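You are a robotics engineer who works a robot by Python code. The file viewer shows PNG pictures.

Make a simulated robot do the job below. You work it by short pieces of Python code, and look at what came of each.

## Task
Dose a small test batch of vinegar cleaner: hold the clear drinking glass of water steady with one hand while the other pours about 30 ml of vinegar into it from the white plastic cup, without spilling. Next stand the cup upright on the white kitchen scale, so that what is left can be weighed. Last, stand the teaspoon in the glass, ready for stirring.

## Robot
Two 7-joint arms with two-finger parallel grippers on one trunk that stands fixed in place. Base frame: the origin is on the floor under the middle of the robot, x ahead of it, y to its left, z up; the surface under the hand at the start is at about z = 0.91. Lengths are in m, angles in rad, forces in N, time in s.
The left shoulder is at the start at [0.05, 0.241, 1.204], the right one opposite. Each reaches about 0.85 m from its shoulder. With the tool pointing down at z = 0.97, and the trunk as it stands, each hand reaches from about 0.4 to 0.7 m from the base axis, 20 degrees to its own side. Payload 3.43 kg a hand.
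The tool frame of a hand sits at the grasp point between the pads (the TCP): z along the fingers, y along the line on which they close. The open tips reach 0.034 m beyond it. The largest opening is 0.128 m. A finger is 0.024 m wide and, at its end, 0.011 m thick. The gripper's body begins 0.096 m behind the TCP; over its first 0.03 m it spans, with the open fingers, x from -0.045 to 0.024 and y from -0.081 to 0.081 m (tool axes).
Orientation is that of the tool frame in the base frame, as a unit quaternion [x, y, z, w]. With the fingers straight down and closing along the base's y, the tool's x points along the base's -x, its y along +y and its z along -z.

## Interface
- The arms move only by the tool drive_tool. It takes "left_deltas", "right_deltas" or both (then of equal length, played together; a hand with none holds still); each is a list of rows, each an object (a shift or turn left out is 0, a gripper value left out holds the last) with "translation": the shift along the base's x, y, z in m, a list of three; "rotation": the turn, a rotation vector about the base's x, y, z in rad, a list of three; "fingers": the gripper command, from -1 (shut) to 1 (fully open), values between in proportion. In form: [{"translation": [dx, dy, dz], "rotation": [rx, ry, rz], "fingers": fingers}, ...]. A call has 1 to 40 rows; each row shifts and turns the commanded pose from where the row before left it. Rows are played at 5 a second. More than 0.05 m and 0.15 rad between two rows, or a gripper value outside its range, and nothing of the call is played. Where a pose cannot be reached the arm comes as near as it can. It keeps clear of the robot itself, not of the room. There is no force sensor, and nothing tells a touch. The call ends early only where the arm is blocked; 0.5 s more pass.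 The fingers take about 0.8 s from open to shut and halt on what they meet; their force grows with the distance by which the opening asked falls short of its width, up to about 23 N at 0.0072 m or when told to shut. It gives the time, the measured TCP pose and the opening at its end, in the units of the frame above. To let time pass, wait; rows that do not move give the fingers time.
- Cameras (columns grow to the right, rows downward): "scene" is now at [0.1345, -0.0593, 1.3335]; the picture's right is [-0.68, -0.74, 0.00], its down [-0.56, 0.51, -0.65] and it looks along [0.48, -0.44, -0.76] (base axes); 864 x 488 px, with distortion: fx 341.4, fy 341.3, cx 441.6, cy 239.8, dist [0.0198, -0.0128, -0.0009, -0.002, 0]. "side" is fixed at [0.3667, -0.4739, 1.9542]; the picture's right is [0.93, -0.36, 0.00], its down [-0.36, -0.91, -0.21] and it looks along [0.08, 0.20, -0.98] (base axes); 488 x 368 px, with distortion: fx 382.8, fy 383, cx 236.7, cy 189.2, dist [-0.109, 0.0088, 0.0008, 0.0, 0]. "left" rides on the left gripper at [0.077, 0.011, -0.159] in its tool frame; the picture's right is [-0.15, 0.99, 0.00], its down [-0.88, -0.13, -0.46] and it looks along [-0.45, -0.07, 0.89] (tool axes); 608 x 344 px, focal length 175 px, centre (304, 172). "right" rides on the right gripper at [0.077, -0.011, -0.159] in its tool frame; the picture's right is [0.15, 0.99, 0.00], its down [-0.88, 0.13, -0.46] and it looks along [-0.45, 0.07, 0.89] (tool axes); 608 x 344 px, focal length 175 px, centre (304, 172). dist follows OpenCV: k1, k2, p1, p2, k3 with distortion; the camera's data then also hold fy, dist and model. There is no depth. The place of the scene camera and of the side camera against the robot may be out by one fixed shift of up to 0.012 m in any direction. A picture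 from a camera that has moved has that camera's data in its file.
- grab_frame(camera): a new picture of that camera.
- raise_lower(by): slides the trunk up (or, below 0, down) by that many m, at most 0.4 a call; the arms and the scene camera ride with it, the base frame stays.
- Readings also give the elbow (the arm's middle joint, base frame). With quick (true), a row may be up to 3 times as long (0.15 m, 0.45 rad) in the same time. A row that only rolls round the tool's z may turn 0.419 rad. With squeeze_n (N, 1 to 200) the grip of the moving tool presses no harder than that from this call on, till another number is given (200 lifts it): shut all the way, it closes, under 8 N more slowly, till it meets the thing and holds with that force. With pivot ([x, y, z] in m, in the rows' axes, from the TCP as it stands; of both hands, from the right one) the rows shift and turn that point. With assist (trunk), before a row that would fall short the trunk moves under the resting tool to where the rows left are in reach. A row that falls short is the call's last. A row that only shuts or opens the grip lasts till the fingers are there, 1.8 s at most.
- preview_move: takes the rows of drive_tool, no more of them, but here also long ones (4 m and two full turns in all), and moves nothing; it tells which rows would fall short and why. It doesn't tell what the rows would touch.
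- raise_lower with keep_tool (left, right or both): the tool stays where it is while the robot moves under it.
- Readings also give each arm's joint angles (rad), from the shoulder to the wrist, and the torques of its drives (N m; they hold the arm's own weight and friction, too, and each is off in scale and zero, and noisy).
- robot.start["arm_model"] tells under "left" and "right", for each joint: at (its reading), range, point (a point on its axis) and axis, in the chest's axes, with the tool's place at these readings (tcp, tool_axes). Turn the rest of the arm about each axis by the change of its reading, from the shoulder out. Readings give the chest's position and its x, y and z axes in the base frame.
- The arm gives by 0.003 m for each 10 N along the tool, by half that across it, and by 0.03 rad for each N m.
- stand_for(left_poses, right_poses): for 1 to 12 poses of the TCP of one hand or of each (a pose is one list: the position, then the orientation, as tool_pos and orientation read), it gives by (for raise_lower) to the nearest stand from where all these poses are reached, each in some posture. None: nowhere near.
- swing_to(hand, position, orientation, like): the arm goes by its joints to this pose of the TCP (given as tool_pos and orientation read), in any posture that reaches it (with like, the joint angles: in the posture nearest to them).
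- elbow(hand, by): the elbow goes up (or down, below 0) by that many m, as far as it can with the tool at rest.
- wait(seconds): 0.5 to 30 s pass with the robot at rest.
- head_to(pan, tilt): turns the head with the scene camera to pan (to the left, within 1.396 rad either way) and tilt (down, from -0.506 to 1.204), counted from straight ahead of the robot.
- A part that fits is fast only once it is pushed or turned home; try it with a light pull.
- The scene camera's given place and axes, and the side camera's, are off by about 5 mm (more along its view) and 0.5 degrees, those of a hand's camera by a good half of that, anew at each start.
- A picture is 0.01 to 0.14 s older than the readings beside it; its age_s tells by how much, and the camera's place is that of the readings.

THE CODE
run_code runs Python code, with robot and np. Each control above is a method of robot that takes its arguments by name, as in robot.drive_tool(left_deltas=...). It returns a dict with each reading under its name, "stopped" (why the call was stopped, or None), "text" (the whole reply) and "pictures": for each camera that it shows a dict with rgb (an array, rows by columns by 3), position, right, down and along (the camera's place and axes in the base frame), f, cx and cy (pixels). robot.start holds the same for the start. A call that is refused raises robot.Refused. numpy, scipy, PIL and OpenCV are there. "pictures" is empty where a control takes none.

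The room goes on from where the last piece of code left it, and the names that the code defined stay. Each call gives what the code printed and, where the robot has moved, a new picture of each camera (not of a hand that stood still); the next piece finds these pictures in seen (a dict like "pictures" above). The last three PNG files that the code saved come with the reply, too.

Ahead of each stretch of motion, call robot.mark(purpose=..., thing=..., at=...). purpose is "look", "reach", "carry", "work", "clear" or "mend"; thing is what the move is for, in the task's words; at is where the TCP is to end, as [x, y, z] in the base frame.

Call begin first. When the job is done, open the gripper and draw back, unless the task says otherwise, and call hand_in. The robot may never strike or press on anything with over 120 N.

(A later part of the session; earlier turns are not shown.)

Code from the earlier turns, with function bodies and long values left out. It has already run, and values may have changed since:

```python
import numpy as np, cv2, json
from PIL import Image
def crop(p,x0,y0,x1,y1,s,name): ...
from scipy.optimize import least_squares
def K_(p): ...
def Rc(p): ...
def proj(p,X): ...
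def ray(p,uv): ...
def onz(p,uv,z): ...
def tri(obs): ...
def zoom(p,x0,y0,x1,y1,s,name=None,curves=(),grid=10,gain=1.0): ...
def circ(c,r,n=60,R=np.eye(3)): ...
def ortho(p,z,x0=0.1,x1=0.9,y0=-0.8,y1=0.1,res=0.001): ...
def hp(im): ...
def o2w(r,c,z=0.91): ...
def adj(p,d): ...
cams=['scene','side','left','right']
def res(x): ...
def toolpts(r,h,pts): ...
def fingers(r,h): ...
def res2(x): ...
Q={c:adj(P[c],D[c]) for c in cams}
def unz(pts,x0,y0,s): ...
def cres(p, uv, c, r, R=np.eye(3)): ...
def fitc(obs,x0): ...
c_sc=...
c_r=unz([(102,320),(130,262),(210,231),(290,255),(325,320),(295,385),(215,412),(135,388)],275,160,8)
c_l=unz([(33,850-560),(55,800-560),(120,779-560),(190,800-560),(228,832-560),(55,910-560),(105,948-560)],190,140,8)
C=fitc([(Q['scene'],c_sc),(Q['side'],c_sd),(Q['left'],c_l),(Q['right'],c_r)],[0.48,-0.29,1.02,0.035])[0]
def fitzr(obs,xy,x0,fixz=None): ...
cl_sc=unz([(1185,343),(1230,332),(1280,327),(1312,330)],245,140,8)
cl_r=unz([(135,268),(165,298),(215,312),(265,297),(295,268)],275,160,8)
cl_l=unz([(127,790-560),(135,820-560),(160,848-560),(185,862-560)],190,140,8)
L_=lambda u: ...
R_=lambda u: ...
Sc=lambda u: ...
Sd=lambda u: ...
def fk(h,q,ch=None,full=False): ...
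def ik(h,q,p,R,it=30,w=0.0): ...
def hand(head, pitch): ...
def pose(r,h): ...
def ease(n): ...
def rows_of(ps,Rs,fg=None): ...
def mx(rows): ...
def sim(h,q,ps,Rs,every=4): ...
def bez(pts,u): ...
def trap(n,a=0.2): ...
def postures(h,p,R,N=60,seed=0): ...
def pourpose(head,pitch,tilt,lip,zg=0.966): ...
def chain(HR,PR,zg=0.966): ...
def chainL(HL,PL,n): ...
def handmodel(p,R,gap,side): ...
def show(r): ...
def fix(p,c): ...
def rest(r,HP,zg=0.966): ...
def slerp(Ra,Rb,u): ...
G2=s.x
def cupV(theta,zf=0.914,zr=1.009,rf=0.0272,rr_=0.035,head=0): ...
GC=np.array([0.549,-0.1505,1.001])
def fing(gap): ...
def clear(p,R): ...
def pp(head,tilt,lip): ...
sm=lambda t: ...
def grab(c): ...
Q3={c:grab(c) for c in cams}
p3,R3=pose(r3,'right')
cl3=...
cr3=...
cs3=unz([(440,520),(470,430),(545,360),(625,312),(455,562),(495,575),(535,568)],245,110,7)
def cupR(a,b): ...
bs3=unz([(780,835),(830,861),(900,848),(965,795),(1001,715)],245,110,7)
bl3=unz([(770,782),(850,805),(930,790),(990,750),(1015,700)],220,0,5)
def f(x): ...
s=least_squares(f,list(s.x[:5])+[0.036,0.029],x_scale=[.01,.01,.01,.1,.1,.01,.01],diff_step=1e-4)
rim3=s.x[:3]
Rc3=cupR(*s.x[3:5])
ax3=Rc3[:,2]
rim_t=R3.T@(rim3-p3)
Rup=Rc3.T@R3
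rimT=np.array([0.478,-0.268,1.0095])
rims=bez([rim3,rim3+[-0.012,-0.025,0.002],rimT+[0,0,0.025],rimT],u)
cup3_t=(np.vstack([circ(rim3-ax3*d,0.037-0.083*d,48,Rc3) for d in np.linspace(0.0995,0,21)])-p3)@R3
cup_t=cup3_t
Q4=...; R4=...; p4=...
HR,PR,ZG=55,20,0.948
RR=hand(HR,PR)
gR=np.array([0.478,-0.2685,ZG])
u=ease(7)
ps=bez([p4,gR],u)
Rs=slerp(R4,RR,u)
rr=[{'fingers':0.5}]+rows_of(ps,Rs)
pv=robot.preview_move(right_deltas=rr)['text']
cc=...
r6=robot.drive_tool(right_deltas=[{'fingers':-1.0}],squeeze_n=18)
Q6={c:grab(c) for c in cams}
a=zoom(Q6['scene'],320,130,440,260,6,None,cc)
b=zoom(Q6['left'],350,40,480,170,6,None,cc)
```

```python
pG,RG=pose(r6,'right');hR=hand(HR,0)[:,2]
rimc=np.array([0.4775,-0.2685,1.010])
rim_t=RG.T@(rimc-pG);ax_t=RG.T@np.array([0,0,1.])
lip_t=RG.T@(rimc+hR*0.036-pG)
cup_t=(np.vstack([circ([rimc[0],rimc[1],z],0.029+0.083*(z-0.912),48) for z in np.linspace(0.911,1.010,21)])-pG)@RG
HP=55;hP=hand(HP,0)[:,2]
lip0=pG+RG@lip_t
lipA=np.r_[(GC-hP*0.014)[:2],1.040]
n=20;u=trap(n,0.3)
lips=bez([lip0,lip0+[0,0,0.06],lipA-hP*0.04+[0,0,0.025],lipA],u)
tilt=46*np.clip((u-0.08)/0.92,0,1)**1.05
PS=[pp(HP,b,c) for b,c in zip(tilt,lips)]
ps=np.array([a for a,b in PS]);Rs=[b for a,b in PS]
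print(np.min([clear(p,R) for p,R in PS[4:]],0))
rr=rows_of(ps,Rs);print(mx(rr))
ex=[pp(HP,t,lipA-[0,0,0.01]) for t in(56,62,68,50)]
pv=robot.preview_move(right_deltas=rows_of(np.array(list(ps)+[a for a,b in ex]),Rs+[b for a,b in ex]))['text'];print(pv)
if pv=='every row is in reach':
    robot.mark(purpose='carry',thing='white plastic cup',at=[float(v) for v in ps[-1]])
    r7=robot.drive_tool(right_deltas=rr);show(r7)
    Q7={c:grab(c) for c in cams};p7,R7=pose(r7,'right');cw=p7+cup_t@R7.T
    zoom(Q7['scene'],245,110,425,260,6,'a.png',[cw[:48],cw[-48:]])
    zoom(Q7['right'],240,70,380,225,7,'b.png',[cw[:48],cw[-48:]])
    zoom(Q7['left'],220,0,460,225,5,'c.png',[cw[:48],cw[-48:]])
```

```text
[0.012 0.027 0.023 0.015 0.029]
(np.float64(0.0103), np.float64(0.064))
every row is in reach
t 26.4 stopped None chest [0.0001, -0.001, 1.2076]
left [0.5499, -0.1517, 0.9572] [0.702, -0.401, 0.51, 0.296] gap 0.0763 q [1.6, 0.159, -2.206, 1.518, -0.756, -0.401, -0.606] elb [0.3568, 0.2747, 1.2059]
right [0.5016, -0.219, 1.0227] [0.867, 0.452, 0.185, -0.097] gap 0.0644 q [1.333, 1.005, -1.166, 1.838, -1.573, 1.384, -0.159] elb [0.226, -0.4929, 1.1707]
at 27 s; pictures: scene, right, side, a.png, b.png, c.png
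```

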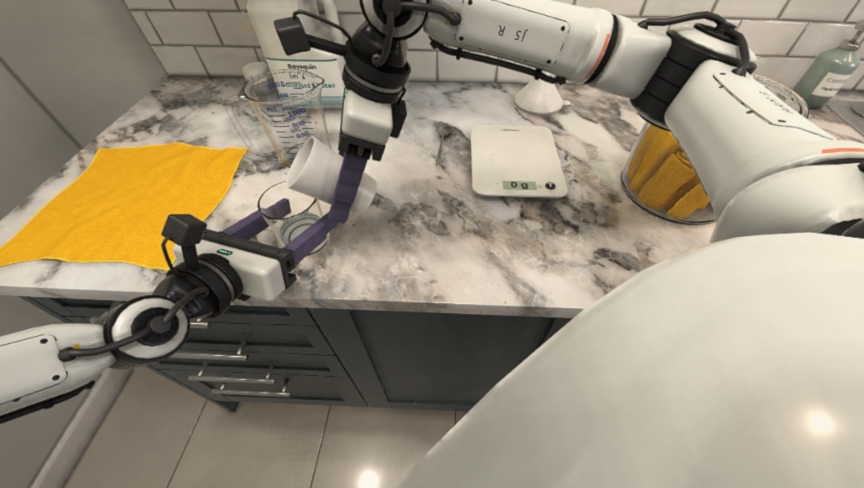

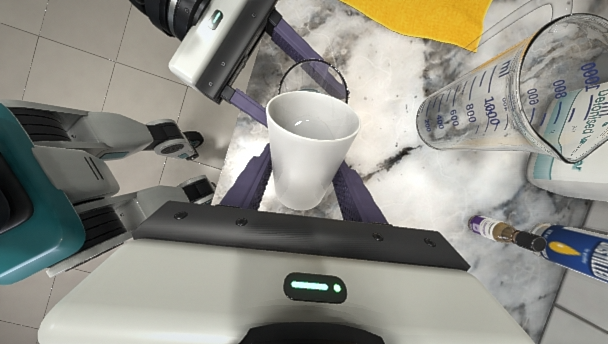

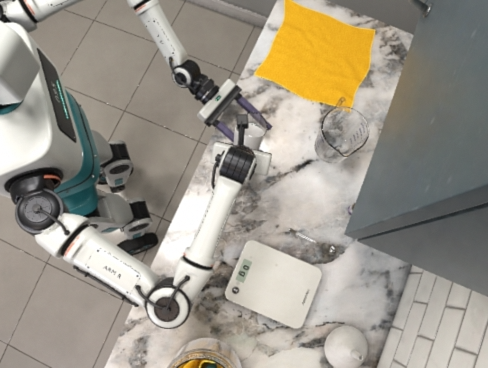

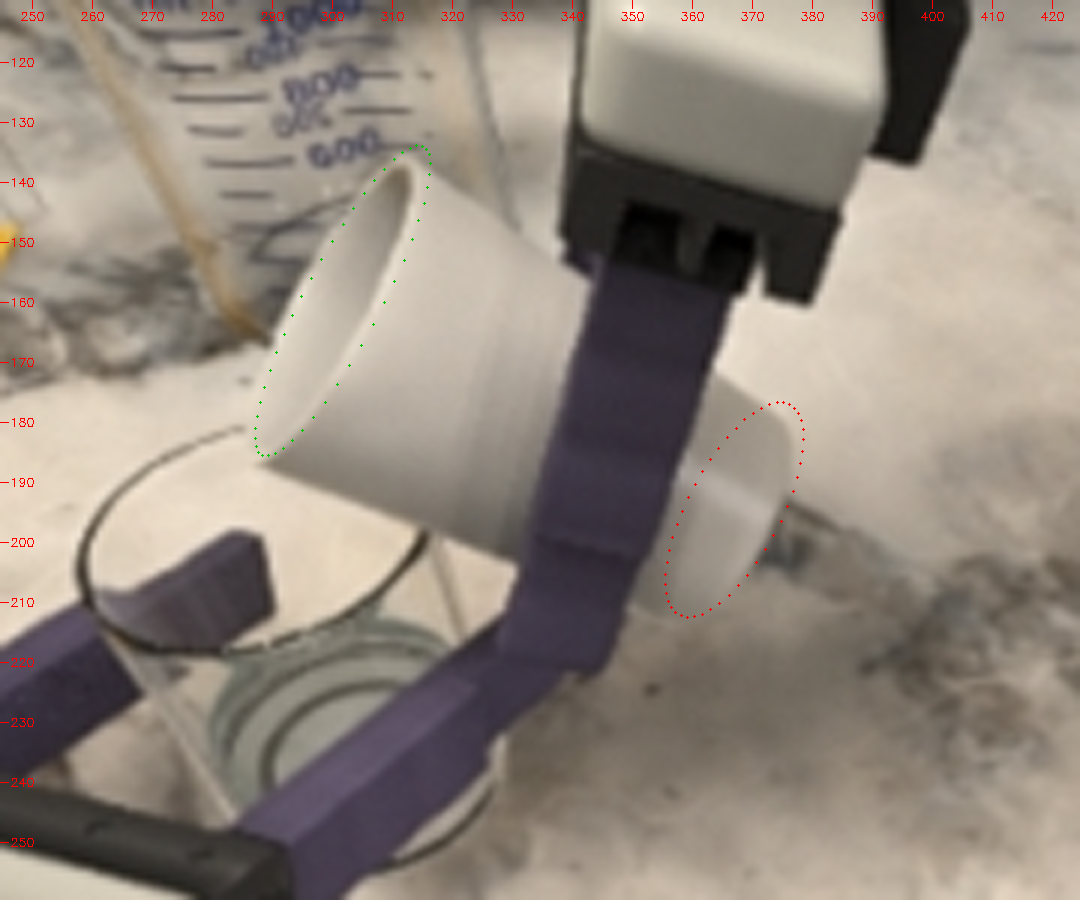

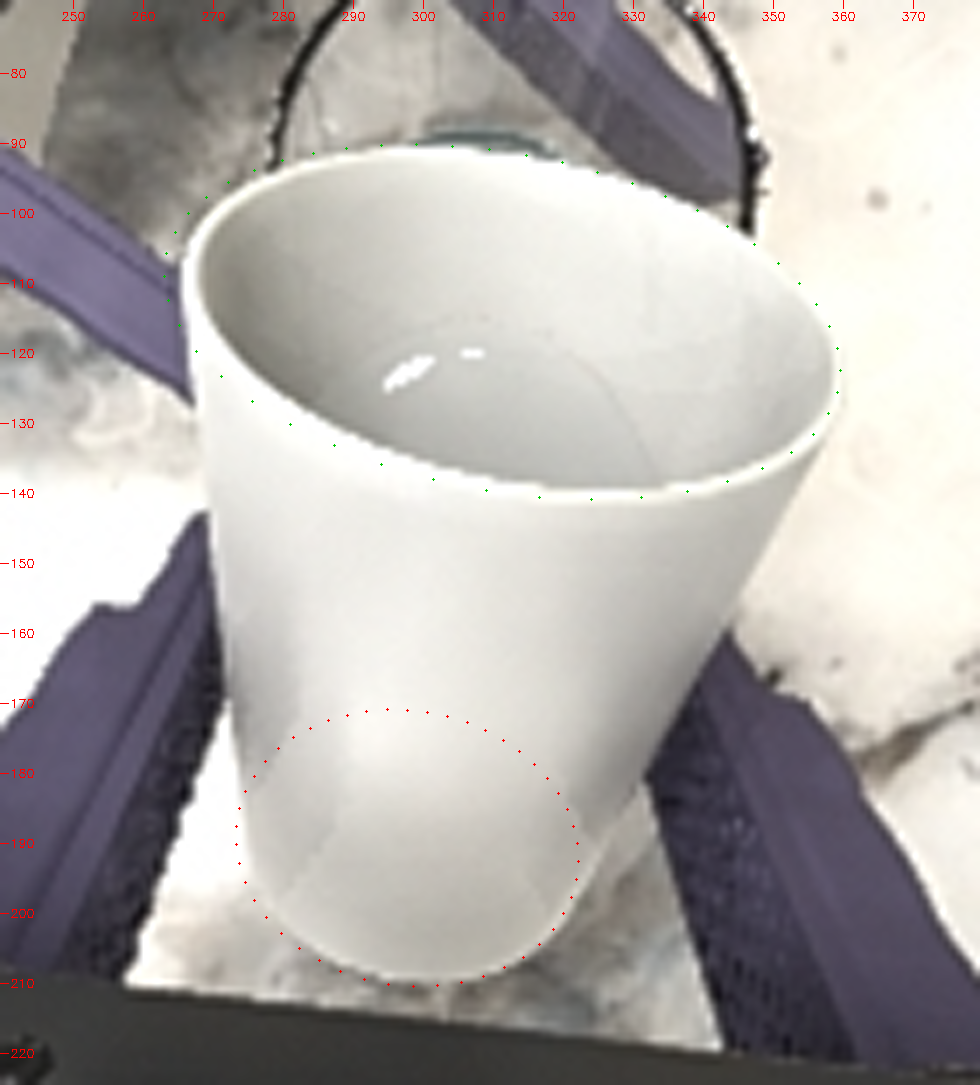

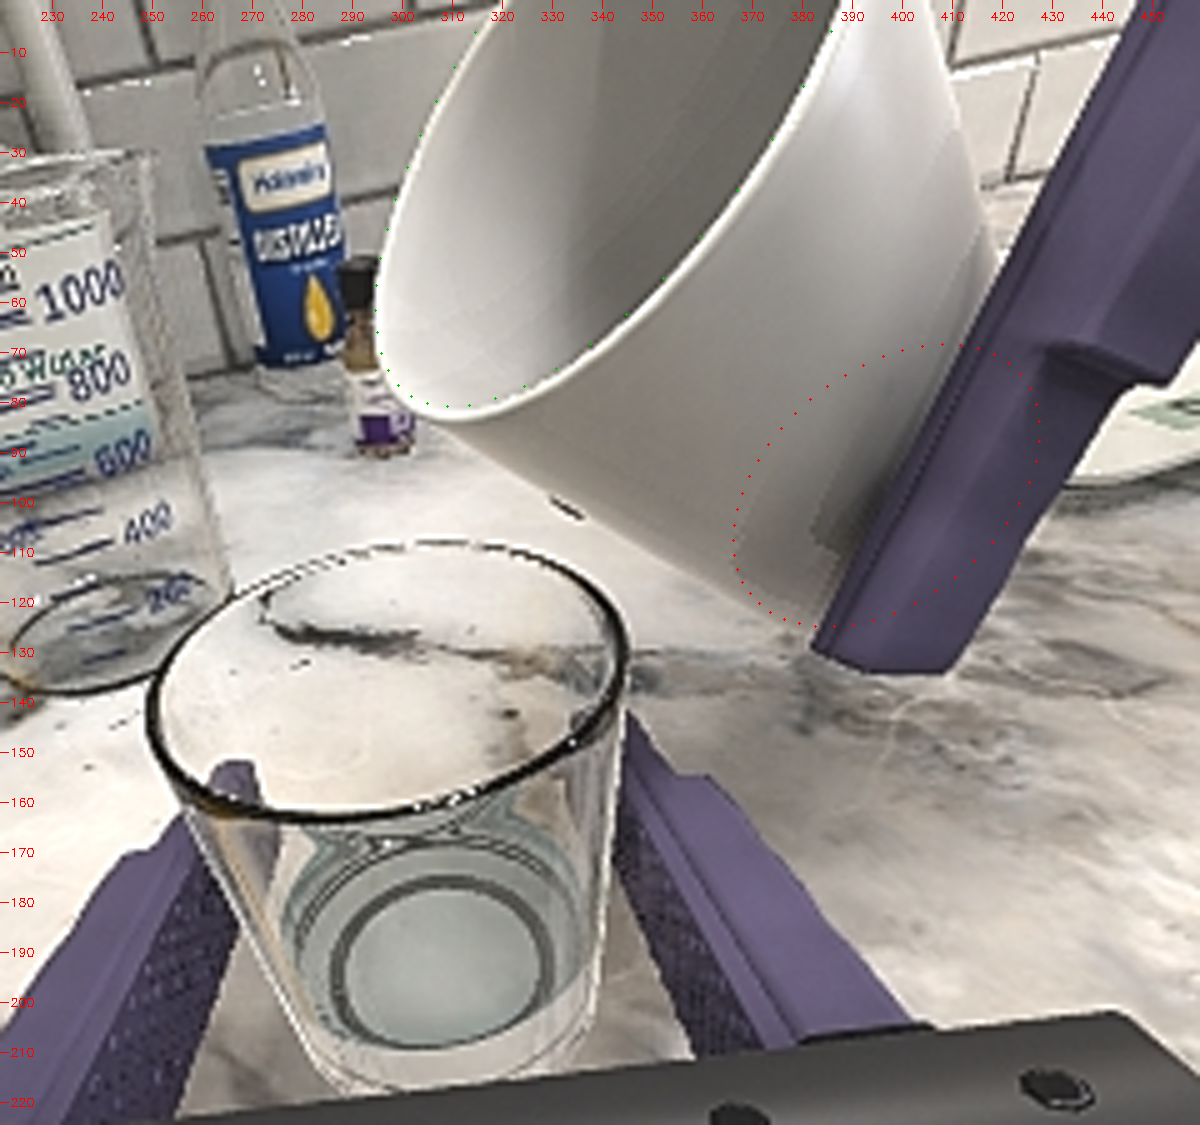

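```python
def enh(p,x0,y0,x1,y1,s,lo,hi,name,curves=()):
    q=dict(p);q['rgb']=np.clip((p['rgb'].astype(float)-lo)/(hi-lo)*255,0,255).astype(np.uint8);return zoom(q,x0,y0,x1,y1,s,name,curves)
def cone_hit(p,uv,rim,ax,r0=0.035,k=0.083):
    out=[]
    for v in ray(p,uv):
        t=np.linspace(0.08,0.3,4400);X=p['position']+v*t[:,None];d=(rim-X)@ax
        rad=np.linalg.norm(X-rim+d[:,None]*ax,axis=1);ins=(d>0)&(rad<r0-k*d)
        out.append(X[np.where(ins)[0][-1]] if ins.any() else np.full(3,np.nan))
    return np.array(out)
enh(Q7['right'],260,85,365,145,12,150,255,'a.png')
```

```text
at 27 s; pictures: a.png
```

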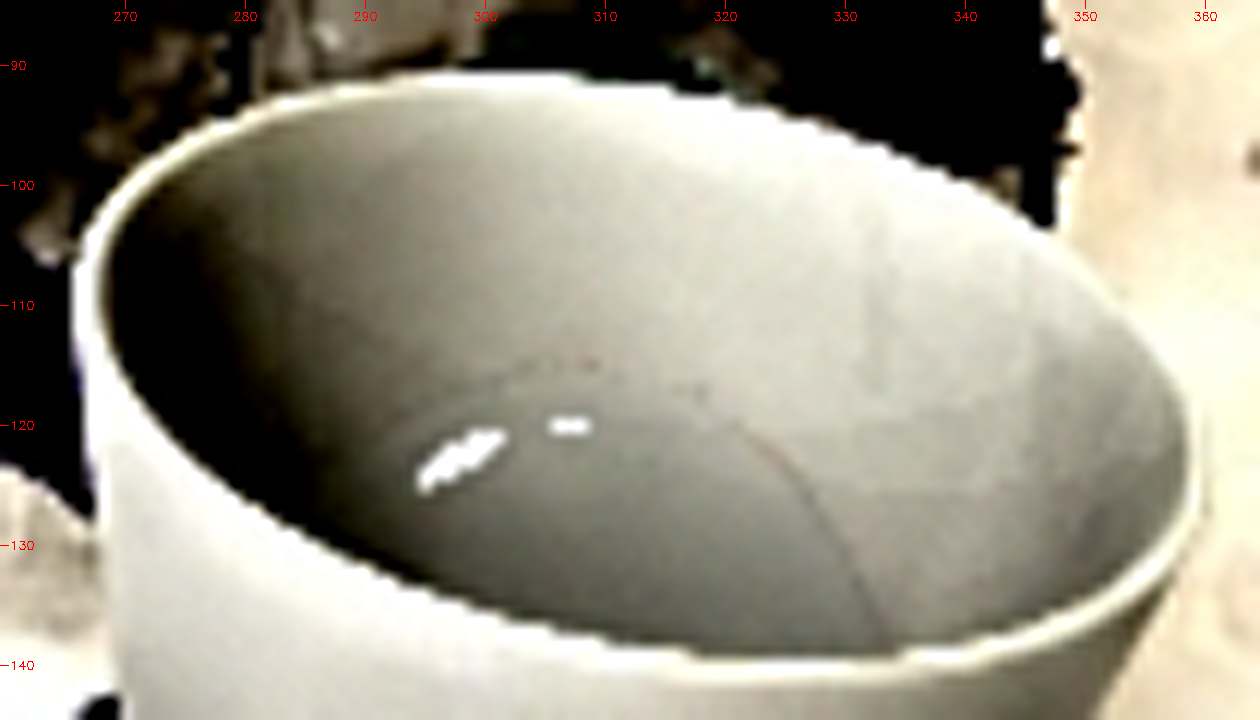

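```python
rr7=unz([(88,290),(120,195),(230,118),(400,82),(560,80),(750,110),(950,185),(1110,300),(1192,440),(1180,545),(1080,625),(930,663),(780,668),(600,645),(400,580),(230,485),(125,385)],260,85,12)
f=lambda x:cres(Q7['right'],rr7,x[:3],0.036,cupR(x[3],x[4]))
ax7=R7@ax_t;rv=np.cross([0,0,1],ax7);rv*=np.arccos(ax7[2])/np.linalg.norm(rv)
s=least_squares(lambda x:np.r_[f(x),(x[3:]-rv[:2])/0.02],np.r_[p7+R7@rim_t,rv[:2]],x_scale=[.01,.01,.01,.1,.1],diff_step=1e-4)
rim7=s.x[:3];a7=cupR(*s.x[3:])[:,2];print(rim7,p7+R7@rim_t,np.degrees(np.arccos([a7[2],ax7[2]])),np.round(s.fun,1))
e=unz([(400,410),(470,385),(560,367),(690,387),(760,440),(810,495),(850,565),(880,630)],260,85,12)
hit=cone_hit(Q7['right'],e,rim7,a7);th=np.degrees(np.arccos(a7[2]))
lipz=rim7[2]-0.035*np.sin(np.radians(th));print('head',np.round(hit[:,2]-lipz,4))
print('V',[round(cupV(th,head=h),1) for h in hit[:,2]-lipz])
Rn=cupR(*s.x[3:]);print('lip',rim7+0.036*(Rn@hP),'glass',GC)
def wr(z): return 0.0345+0.05*(z-0.9372)
def Vg(z,z0=0.9372): return np.pi*wr((z+z0)/2)**2*(z-z0)*1e6
for z in(0.9372,0.940,0.943,0.9452,0.948):
    c=proj(Q7['left'],circ([G2[0],G2[1],z],wr(z),360));print(z,round(Vg(z),1),np.round(c[c[:,1].argmax()],1))
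def gauge(p):
    im=p['rgb'].astype(float)[190:216,297:307].mean(1)
    return im
print(np.round(np.c_[np.arange(190,216),gauge(Q7['left'])]))
```

```text
[ 0.52836556 -0.18350511  1.06387689] [ 0.52689119 -0.18265746  1.06466516] [45.89221428 45.88136136] [-0.2 -0.1 -0.   0.1 -0.1 -0.3 -0.2  0.3  0.6 -0.3 -0.4 -0.2 -0.   0.1
  0.4  0.4 -0.   0.5  0.8]
head [-0.0128 -0.0137 -0.0138 -0.0133 -0.0134 -0.0133 -0.0132 -0.0127]
V [np.float64(109.8), np.float64(106.4), np.float64(106.0), np.float64(107.7), np.float64(107.3), np.float64(108.0), np.float64(108.4), np.float64(110.6)]
lip [ 0.54257978 -0.1628656   1.03803184] glass [ 0.549  -0.1505  1.001 ]
0.9372 0.0 [303.3 210.1]
0.94 10.5 [302.9 208.6]
0.943 21.9 [302.4 206.9]
0.9452 30.3 [302.1 205.7]
0.948 41.0 [301. 204.]
[[190. 176. 177. 170.]
 [191. 176. 178. 170.]
 [192. 175. 178. 171.]
 [193. 176. 178. 171.]
 [194. 177. 179. 172.]
 [195. 177. 178. 172.]
 [196. 177. 179. 172.]
 [197. 176. 178. 171.]
 [198. 174. 175. 168.]
 [199. 172. 173. 166.]
 [200. 171. 172. 165.]
 [201. 168. 169. 162.]
 [202. 166. 168. 161.]
 [203. 161. 162. 156.]
 [204. 157. 159. 153.]
 [205. 152. 156. 150.]
 [206. 150. 154. 148.]
 [207. 150. 155. 150.]
 [208. 131. 134. 130.]
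 [209.  77.  77.  72.]
 [210. 205. 201. 194.]
 [211. 191. 186. 177.]
 [212. 190. 183. 174.]
 [213. 188. 182. 173.]
 [214. 188. 181. 172.]
 [215. 188. 181. 172.]]
at 27 s; pictures: none, as the robot has not moved
```

```python
up=np.array([0,0,1.])
print('start right',np.round(cone_hit(Q['right'],cl_r,C[:3],up)[:,2] if False else 0,4))
def cone_hit2(p,uv,rim,ax,r0=0.035,k=0.083):
    out=[];d0=np.linalg.norm(rim-p['position'])
    for v in ray(p,uv):
        t=np.linspace(d0-0.06,d0+0.15,4400);X=p['position']+v*t[:,None];d=(rim-X)@ax
        rad=np.linalg.norm(X-rim+d[:,None]*ax,axis=1);ins=(d>0)&(rad<r0-k*d)
        out.append(X[np.where(ins)[0][-1]] if ins.any() else np.full(3,np.nan))
    return np.array(out)
def rimfit(p,uv,x0,r=0.036):
    s=least_squares(lambda x:cres(p,uv,[x[0],x[1],1.010],r),x0,x_scale=0.01,diff_step=1e-4);return np.r_[s.x,1.010]
for nm,p,rm,lq in[('scene0',Q['scene'],c_sc,cl_sc),('right0',Q['right'],c_r,cl_r),('left0',Q['left'],c_l,cl_l)]:
    rc=rimfit(p,rm,[0.48,-0.3]);print(nm,np.round(1.010-cone_hit2(p,lq,rc,up)[:,2],4))
rm=unz([(217,305),(235,255),(300,210),(380,199),(460,215),(515,265),(520,310),(480,360),(420,390),(350,400),(290,390),(240,360)],320,130,6)
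lq=unz([(335,378),(370,365),(410,360),(445,362)],320,130,6)
rc=rimfit(Q6['scene'],rm,[0.48,-0.27]);print('scene6',rc,np.round(1.010-cone_hit2(Q6['scene'],lq,rc,up)[:,2],4))
rm=unz([(101,335),(120,250),(190,180),(300,151),(400,172),(490,235),(538,330),(530,420),(480,495),(420,535),(340,548),(230,527),(150,470),(108,400)],250,110,6)
lq=unz([(140,405),(170,355),(220,322),(275,313),(350,340),(405,390),(427,460),(420,520)],250,110,6)
s=least_squares(lambda x:cres(Q4['right'],rm,x[:3],0.036,cupR(x[3],x[4])),[0.478,-0.268,1.01,0.001,0.001],x_scale=[.01,.01,.01,.1,.1],diff_step=1e-4)
print('right4',s.x,np.round(s.x[2]-cone_hit2(Q4['right'],lq,s.x[:3],cupR(*s.x[3:])[:,2])[:,2],4))
s=least_squares(lambda x:cres(Q4['right'],rm,x[:3],0.036),[0.478,-0.268,1.01],x_scale=.01,diff_step=1e-4)
print('right4',s.x,np.round(s.x[2]-cone_hit2(Q4['right'],lq,s.x[:3],up)[:,2],4))
```

```text
start right 0
scene0 [0.0487 0.0496 0.0496 0.0497]
right0 [0.0509 0.051  0.0506 0.0516 0.0508]
left0 [0.0508 0.0513 0.0531 0.0548]
scene6 [ 0.47765709 -0.26438227  1.01      ] [0.0491 0.0487 0.0484 0.0477]
right4 [ 0.47684413 -0.27015528  1.01290173  0.00212714 -0.06090613] [0.046  0.0478 0.0486 0.0495 0.0533 0.0541 0.0563 0.0536]
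right4 [ 0.4764106  -0.27079617  1.01462508] [0.0551 0.0505 0.0484 0.0479 0.0498 0.0494 0.0503 0.0475]
at 27 s; pictures: none, as the robot has not moved
```

```python
lipB=np.r_[(GC-hP*0.009)[:2],1.035]
tl_=np.array([46,47,49,51.3,53.4,55,56.2,57.2,58.1,58.9,59.6,60])
w=sm(np.clip((tl_-46)/12,0,1))
PS=[pp(HP,t,lipA+(lipB-lipA)*k) for t,k in zip(tl_,w)]
print(np.min([clear(p,R) for p,R in PS],0))
PS[0]=(p7,R7)
rr=rows_of(np.array([a for a,b in PS]),[b for a,b in PS])
robot.mark(purpose='work',thing='pour vinegar from the white plastic cup into the glass',at=[float(v) for v in PS[-1][0]])
r8=robot.drive_tool(right_deltas=rr);show(r8)
def tiltof(r):
    p,R=pose(r,'right');return round(np.degrees(np.arccos((R@ax_t)[2])),2),np.round(p+R@lip_t,4)
print(tiltof(r8))
def look(tag=''):
    L=grab('left');R=grab('right');Sx=grab('scene')
    zoom(L,235,50,375,225,6,'a.png');zoom(R,240,50,380,160,7,'b.png');zoom(Sx,245,130,425,280,6,'c.png')
    print(np.round(np.c_[np.arange(190,216),gauge(L)])[10:22].astype(int).tolist())
    return {'left':L,'right':R,'scene':Sx}
Q8=look()
```

```text
[0.012 0.027 0.023 0.066 0.077]
t 29.9 stopped None chest [0.0007, -0.0, 1.1965]
left [0.5497, -0.1515, 0.9572] [0.702, -0.402, 0.509, 0.295] gap 0.0763 q [1.63, 0.162, -2.21, 1.538, -0.73, -0.4, -0.609] elb [0.3598, 0.2762, 1.2027]
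right [0.5026, -0.2148, 1.0364] [0.885, 0.457, 0.077, -0.041] gap 0.0644 q [1.538, 0.824, -1.302, 1.686, -1.546, 1.642, -0.089] elb [0.2751, -0.4532, 1.1932]
(np.float64(59.99), array([ 0.5437, -0.1567,  1.0351]))
[[200, 184, 179, 170], [201, 182, 177, 168], [202, 180, 175, 166], [203, 178, 173, 164], [204, 176, 171, 162], [205, 174, 169, 160], [206, 175, 170, 161], [207, 175, 171, 163], [208, 160, 156, 148], [209, 167, 162, 154], [210, 184, 179, 171], [211, 182, 177, 168]]
at 32 s; pictures: scene, right, side, a.png, b.png, c.png
```

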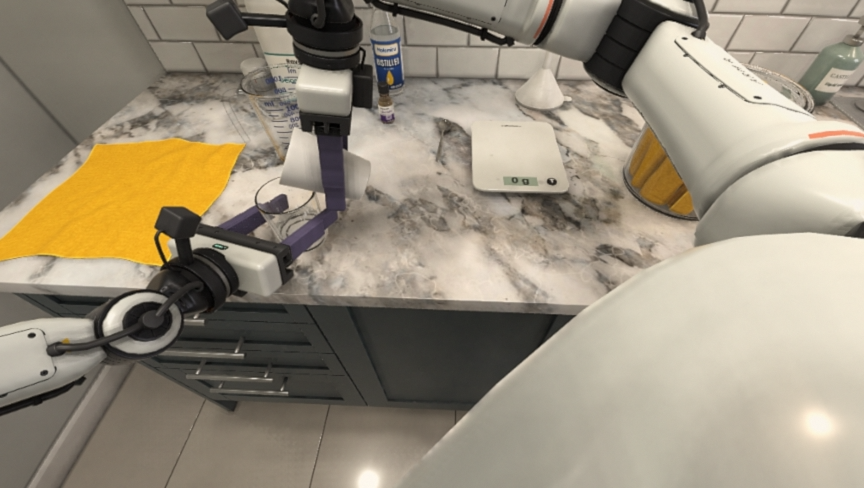

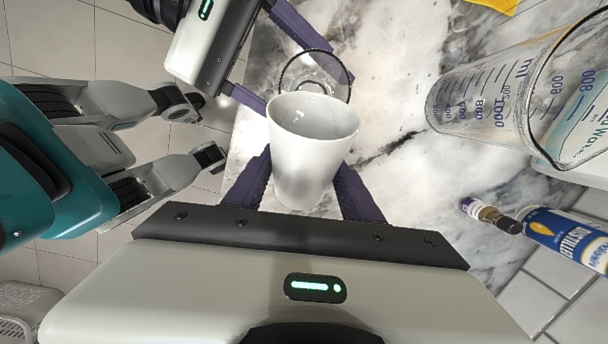

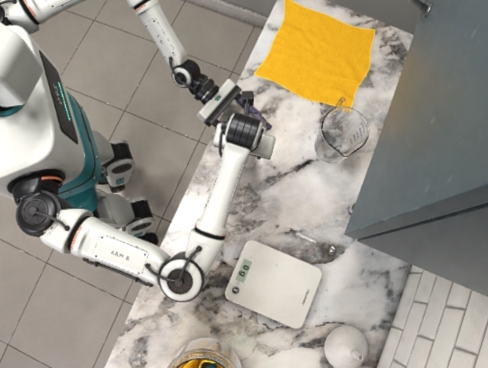

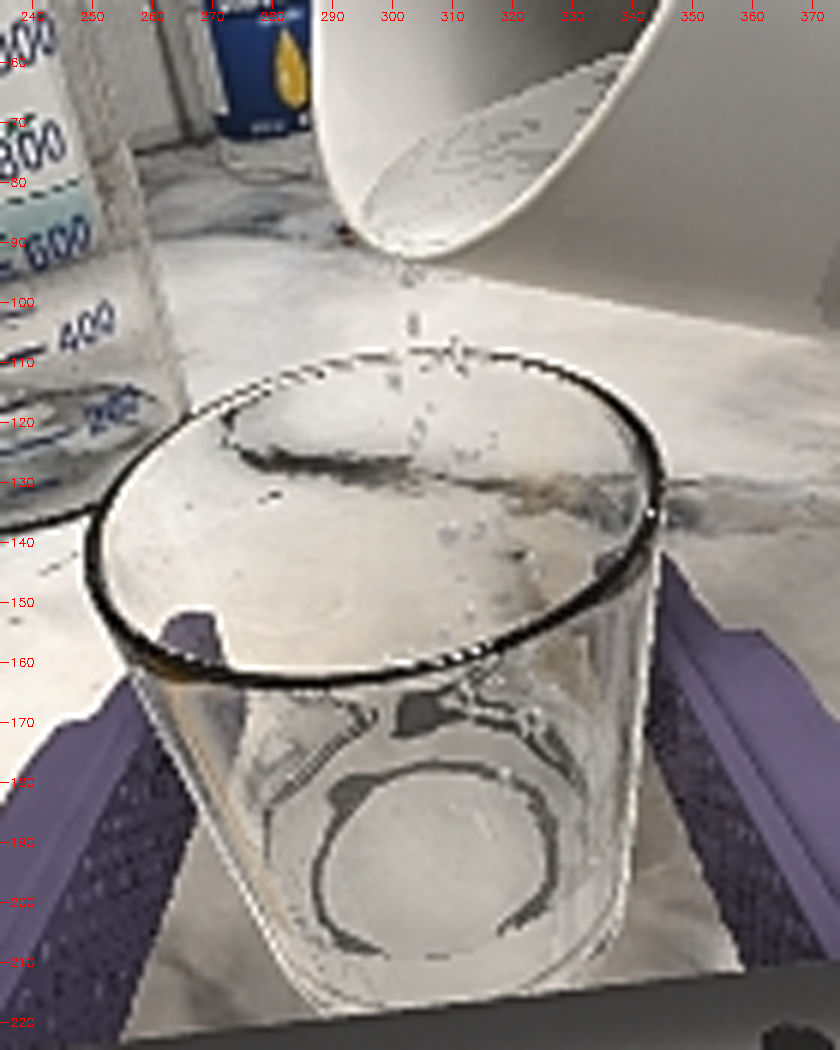

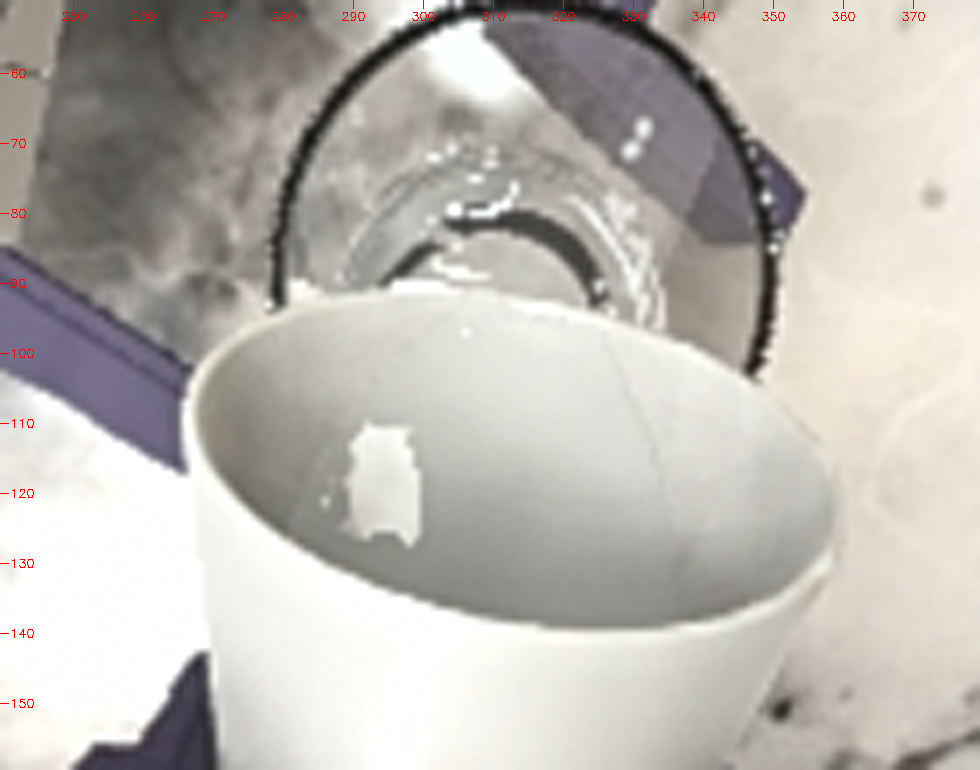

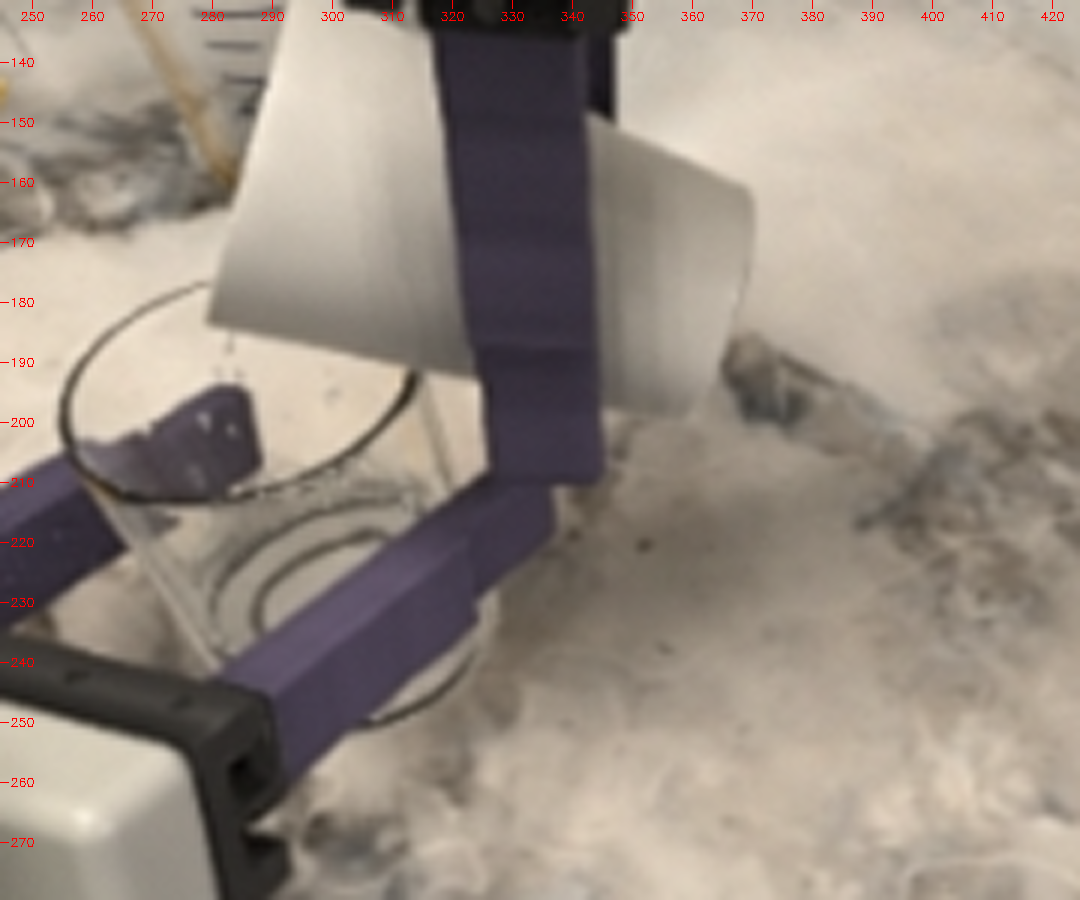

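```python
robot.mark(purpose='work',thing='pour vinegar from the white plastic cup into the glass',at=[float(v) for v in PS[-1][0]])
r9=robot.wait(seconds=1.0);print(r9['time_s'],tiltof(r9))
Q9=look()
```

```text
34.0 (np.float64(60.04), array([ 0.5438, -0.1566,  1.0351]))
[[200, 191, 185, 176], [201, 187, 181, 172], [202, 186, 180, 171], [203, 183, 178, 169], [204, 185, 180, 172], [205, 177, 172, 165], [206, 95, 92, 85], [207, 96, 92, 85], [208, 209, 204, 196], [209, 198, 193, 184], [210, 197, 191, 182], [211, 195, 189, 179]]
at 35 s; pictures: scene, side, a.png, b.png, c.png
```

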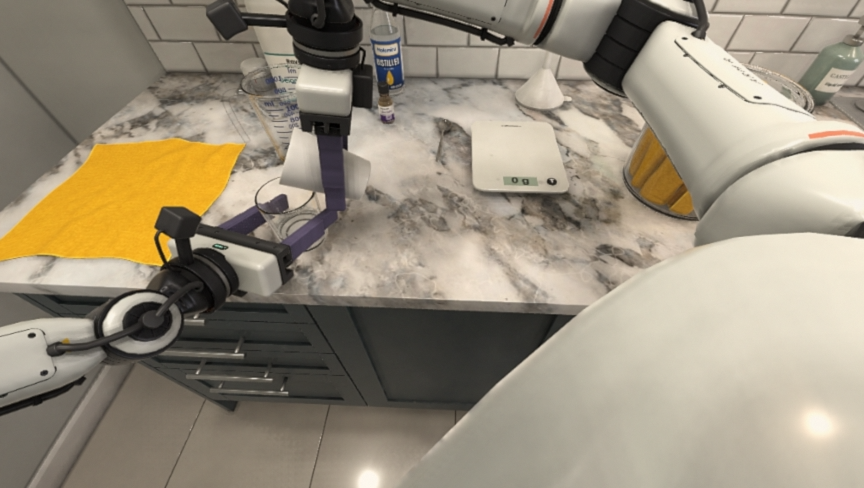

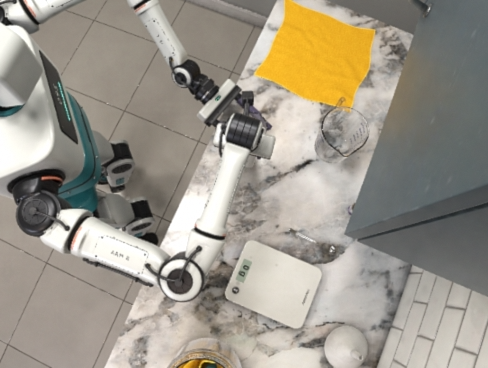

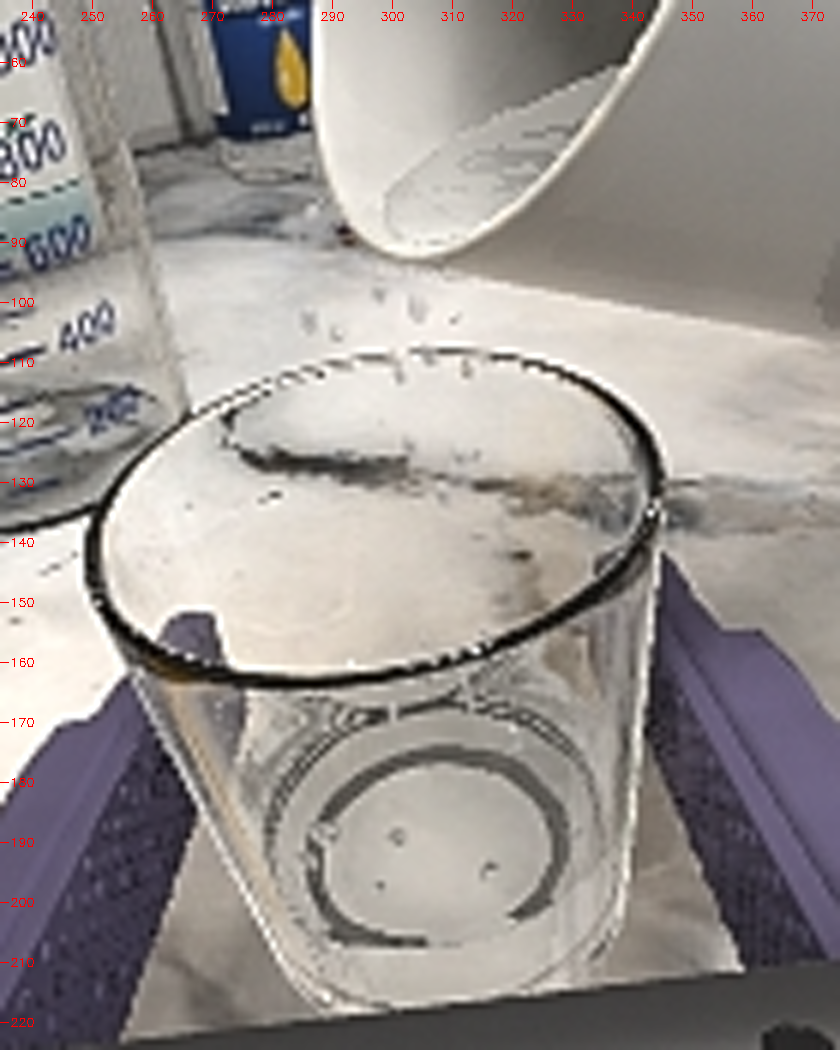

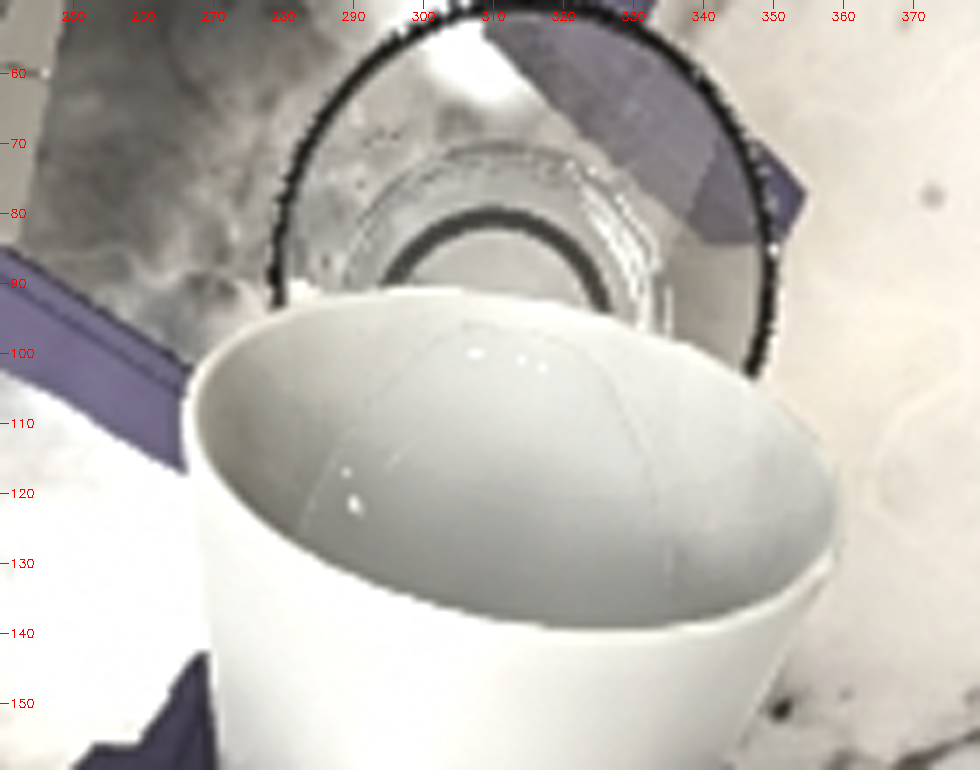

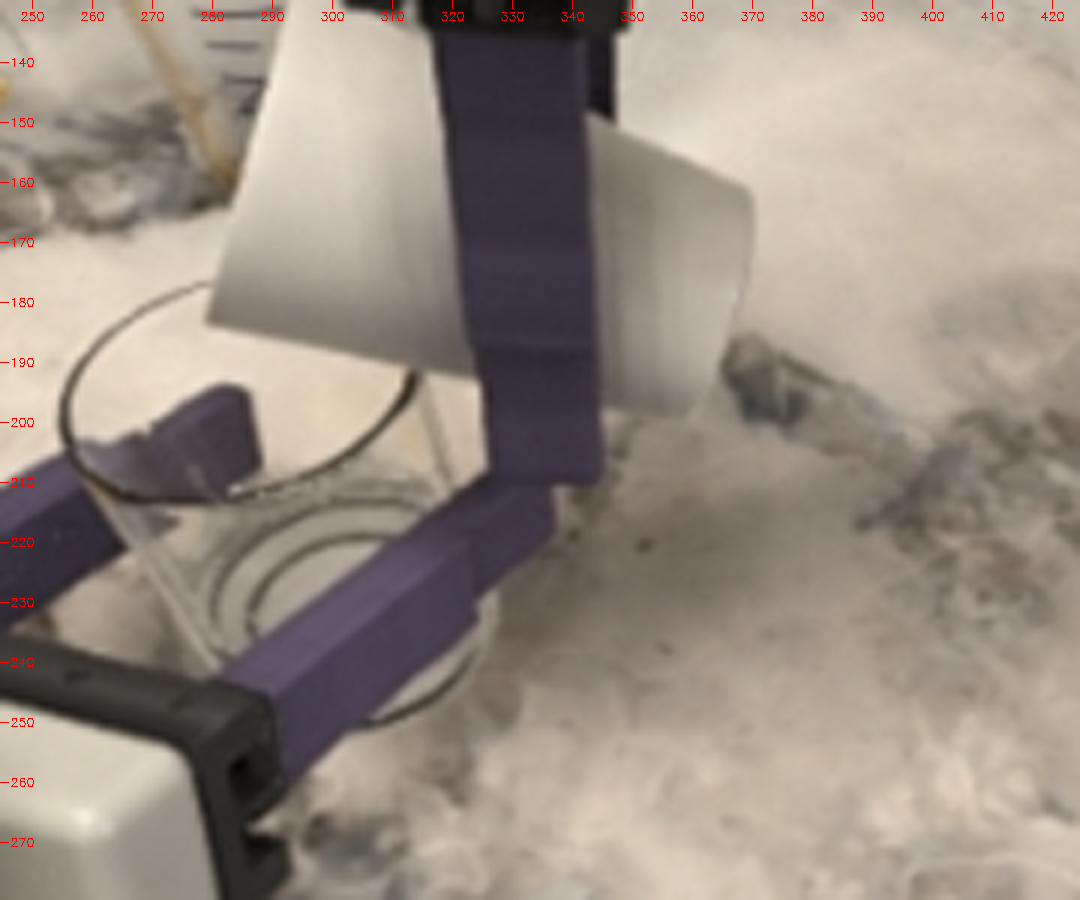

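```python
La=grab('left');Ra=grab('right')
ims=[enh(p,268,155,342,222,10,90,230,None) for p in(Q7['left'],La)]
Image.fromarray(np.hstack(ims)).save('a.png')
print(np.round(np.c_[np.arange(190,216),gauge(La)])[10:22].astype(int).tolist())
enh(Ra,260,85,365,145,12,150,255,'b.png')
zoom(La,235,50,375,225,6,'c.png')
```

```text
[[200, 191, 185, 176], [201, 187, 181, 172], [202, 186, 180, 171], [203, 184, 178, 169], [204, 186, 181, 172], [205, 178, 173, 166], [206, 86, 82, 75], [207, 110, 106, 99], [208, 207, 203, 194], [209, 199, 193, 184], [210, 198, 192, 182], [211, 196, 189, 179]]
at 35 s; pictures: a.png, b.png, c.png
```

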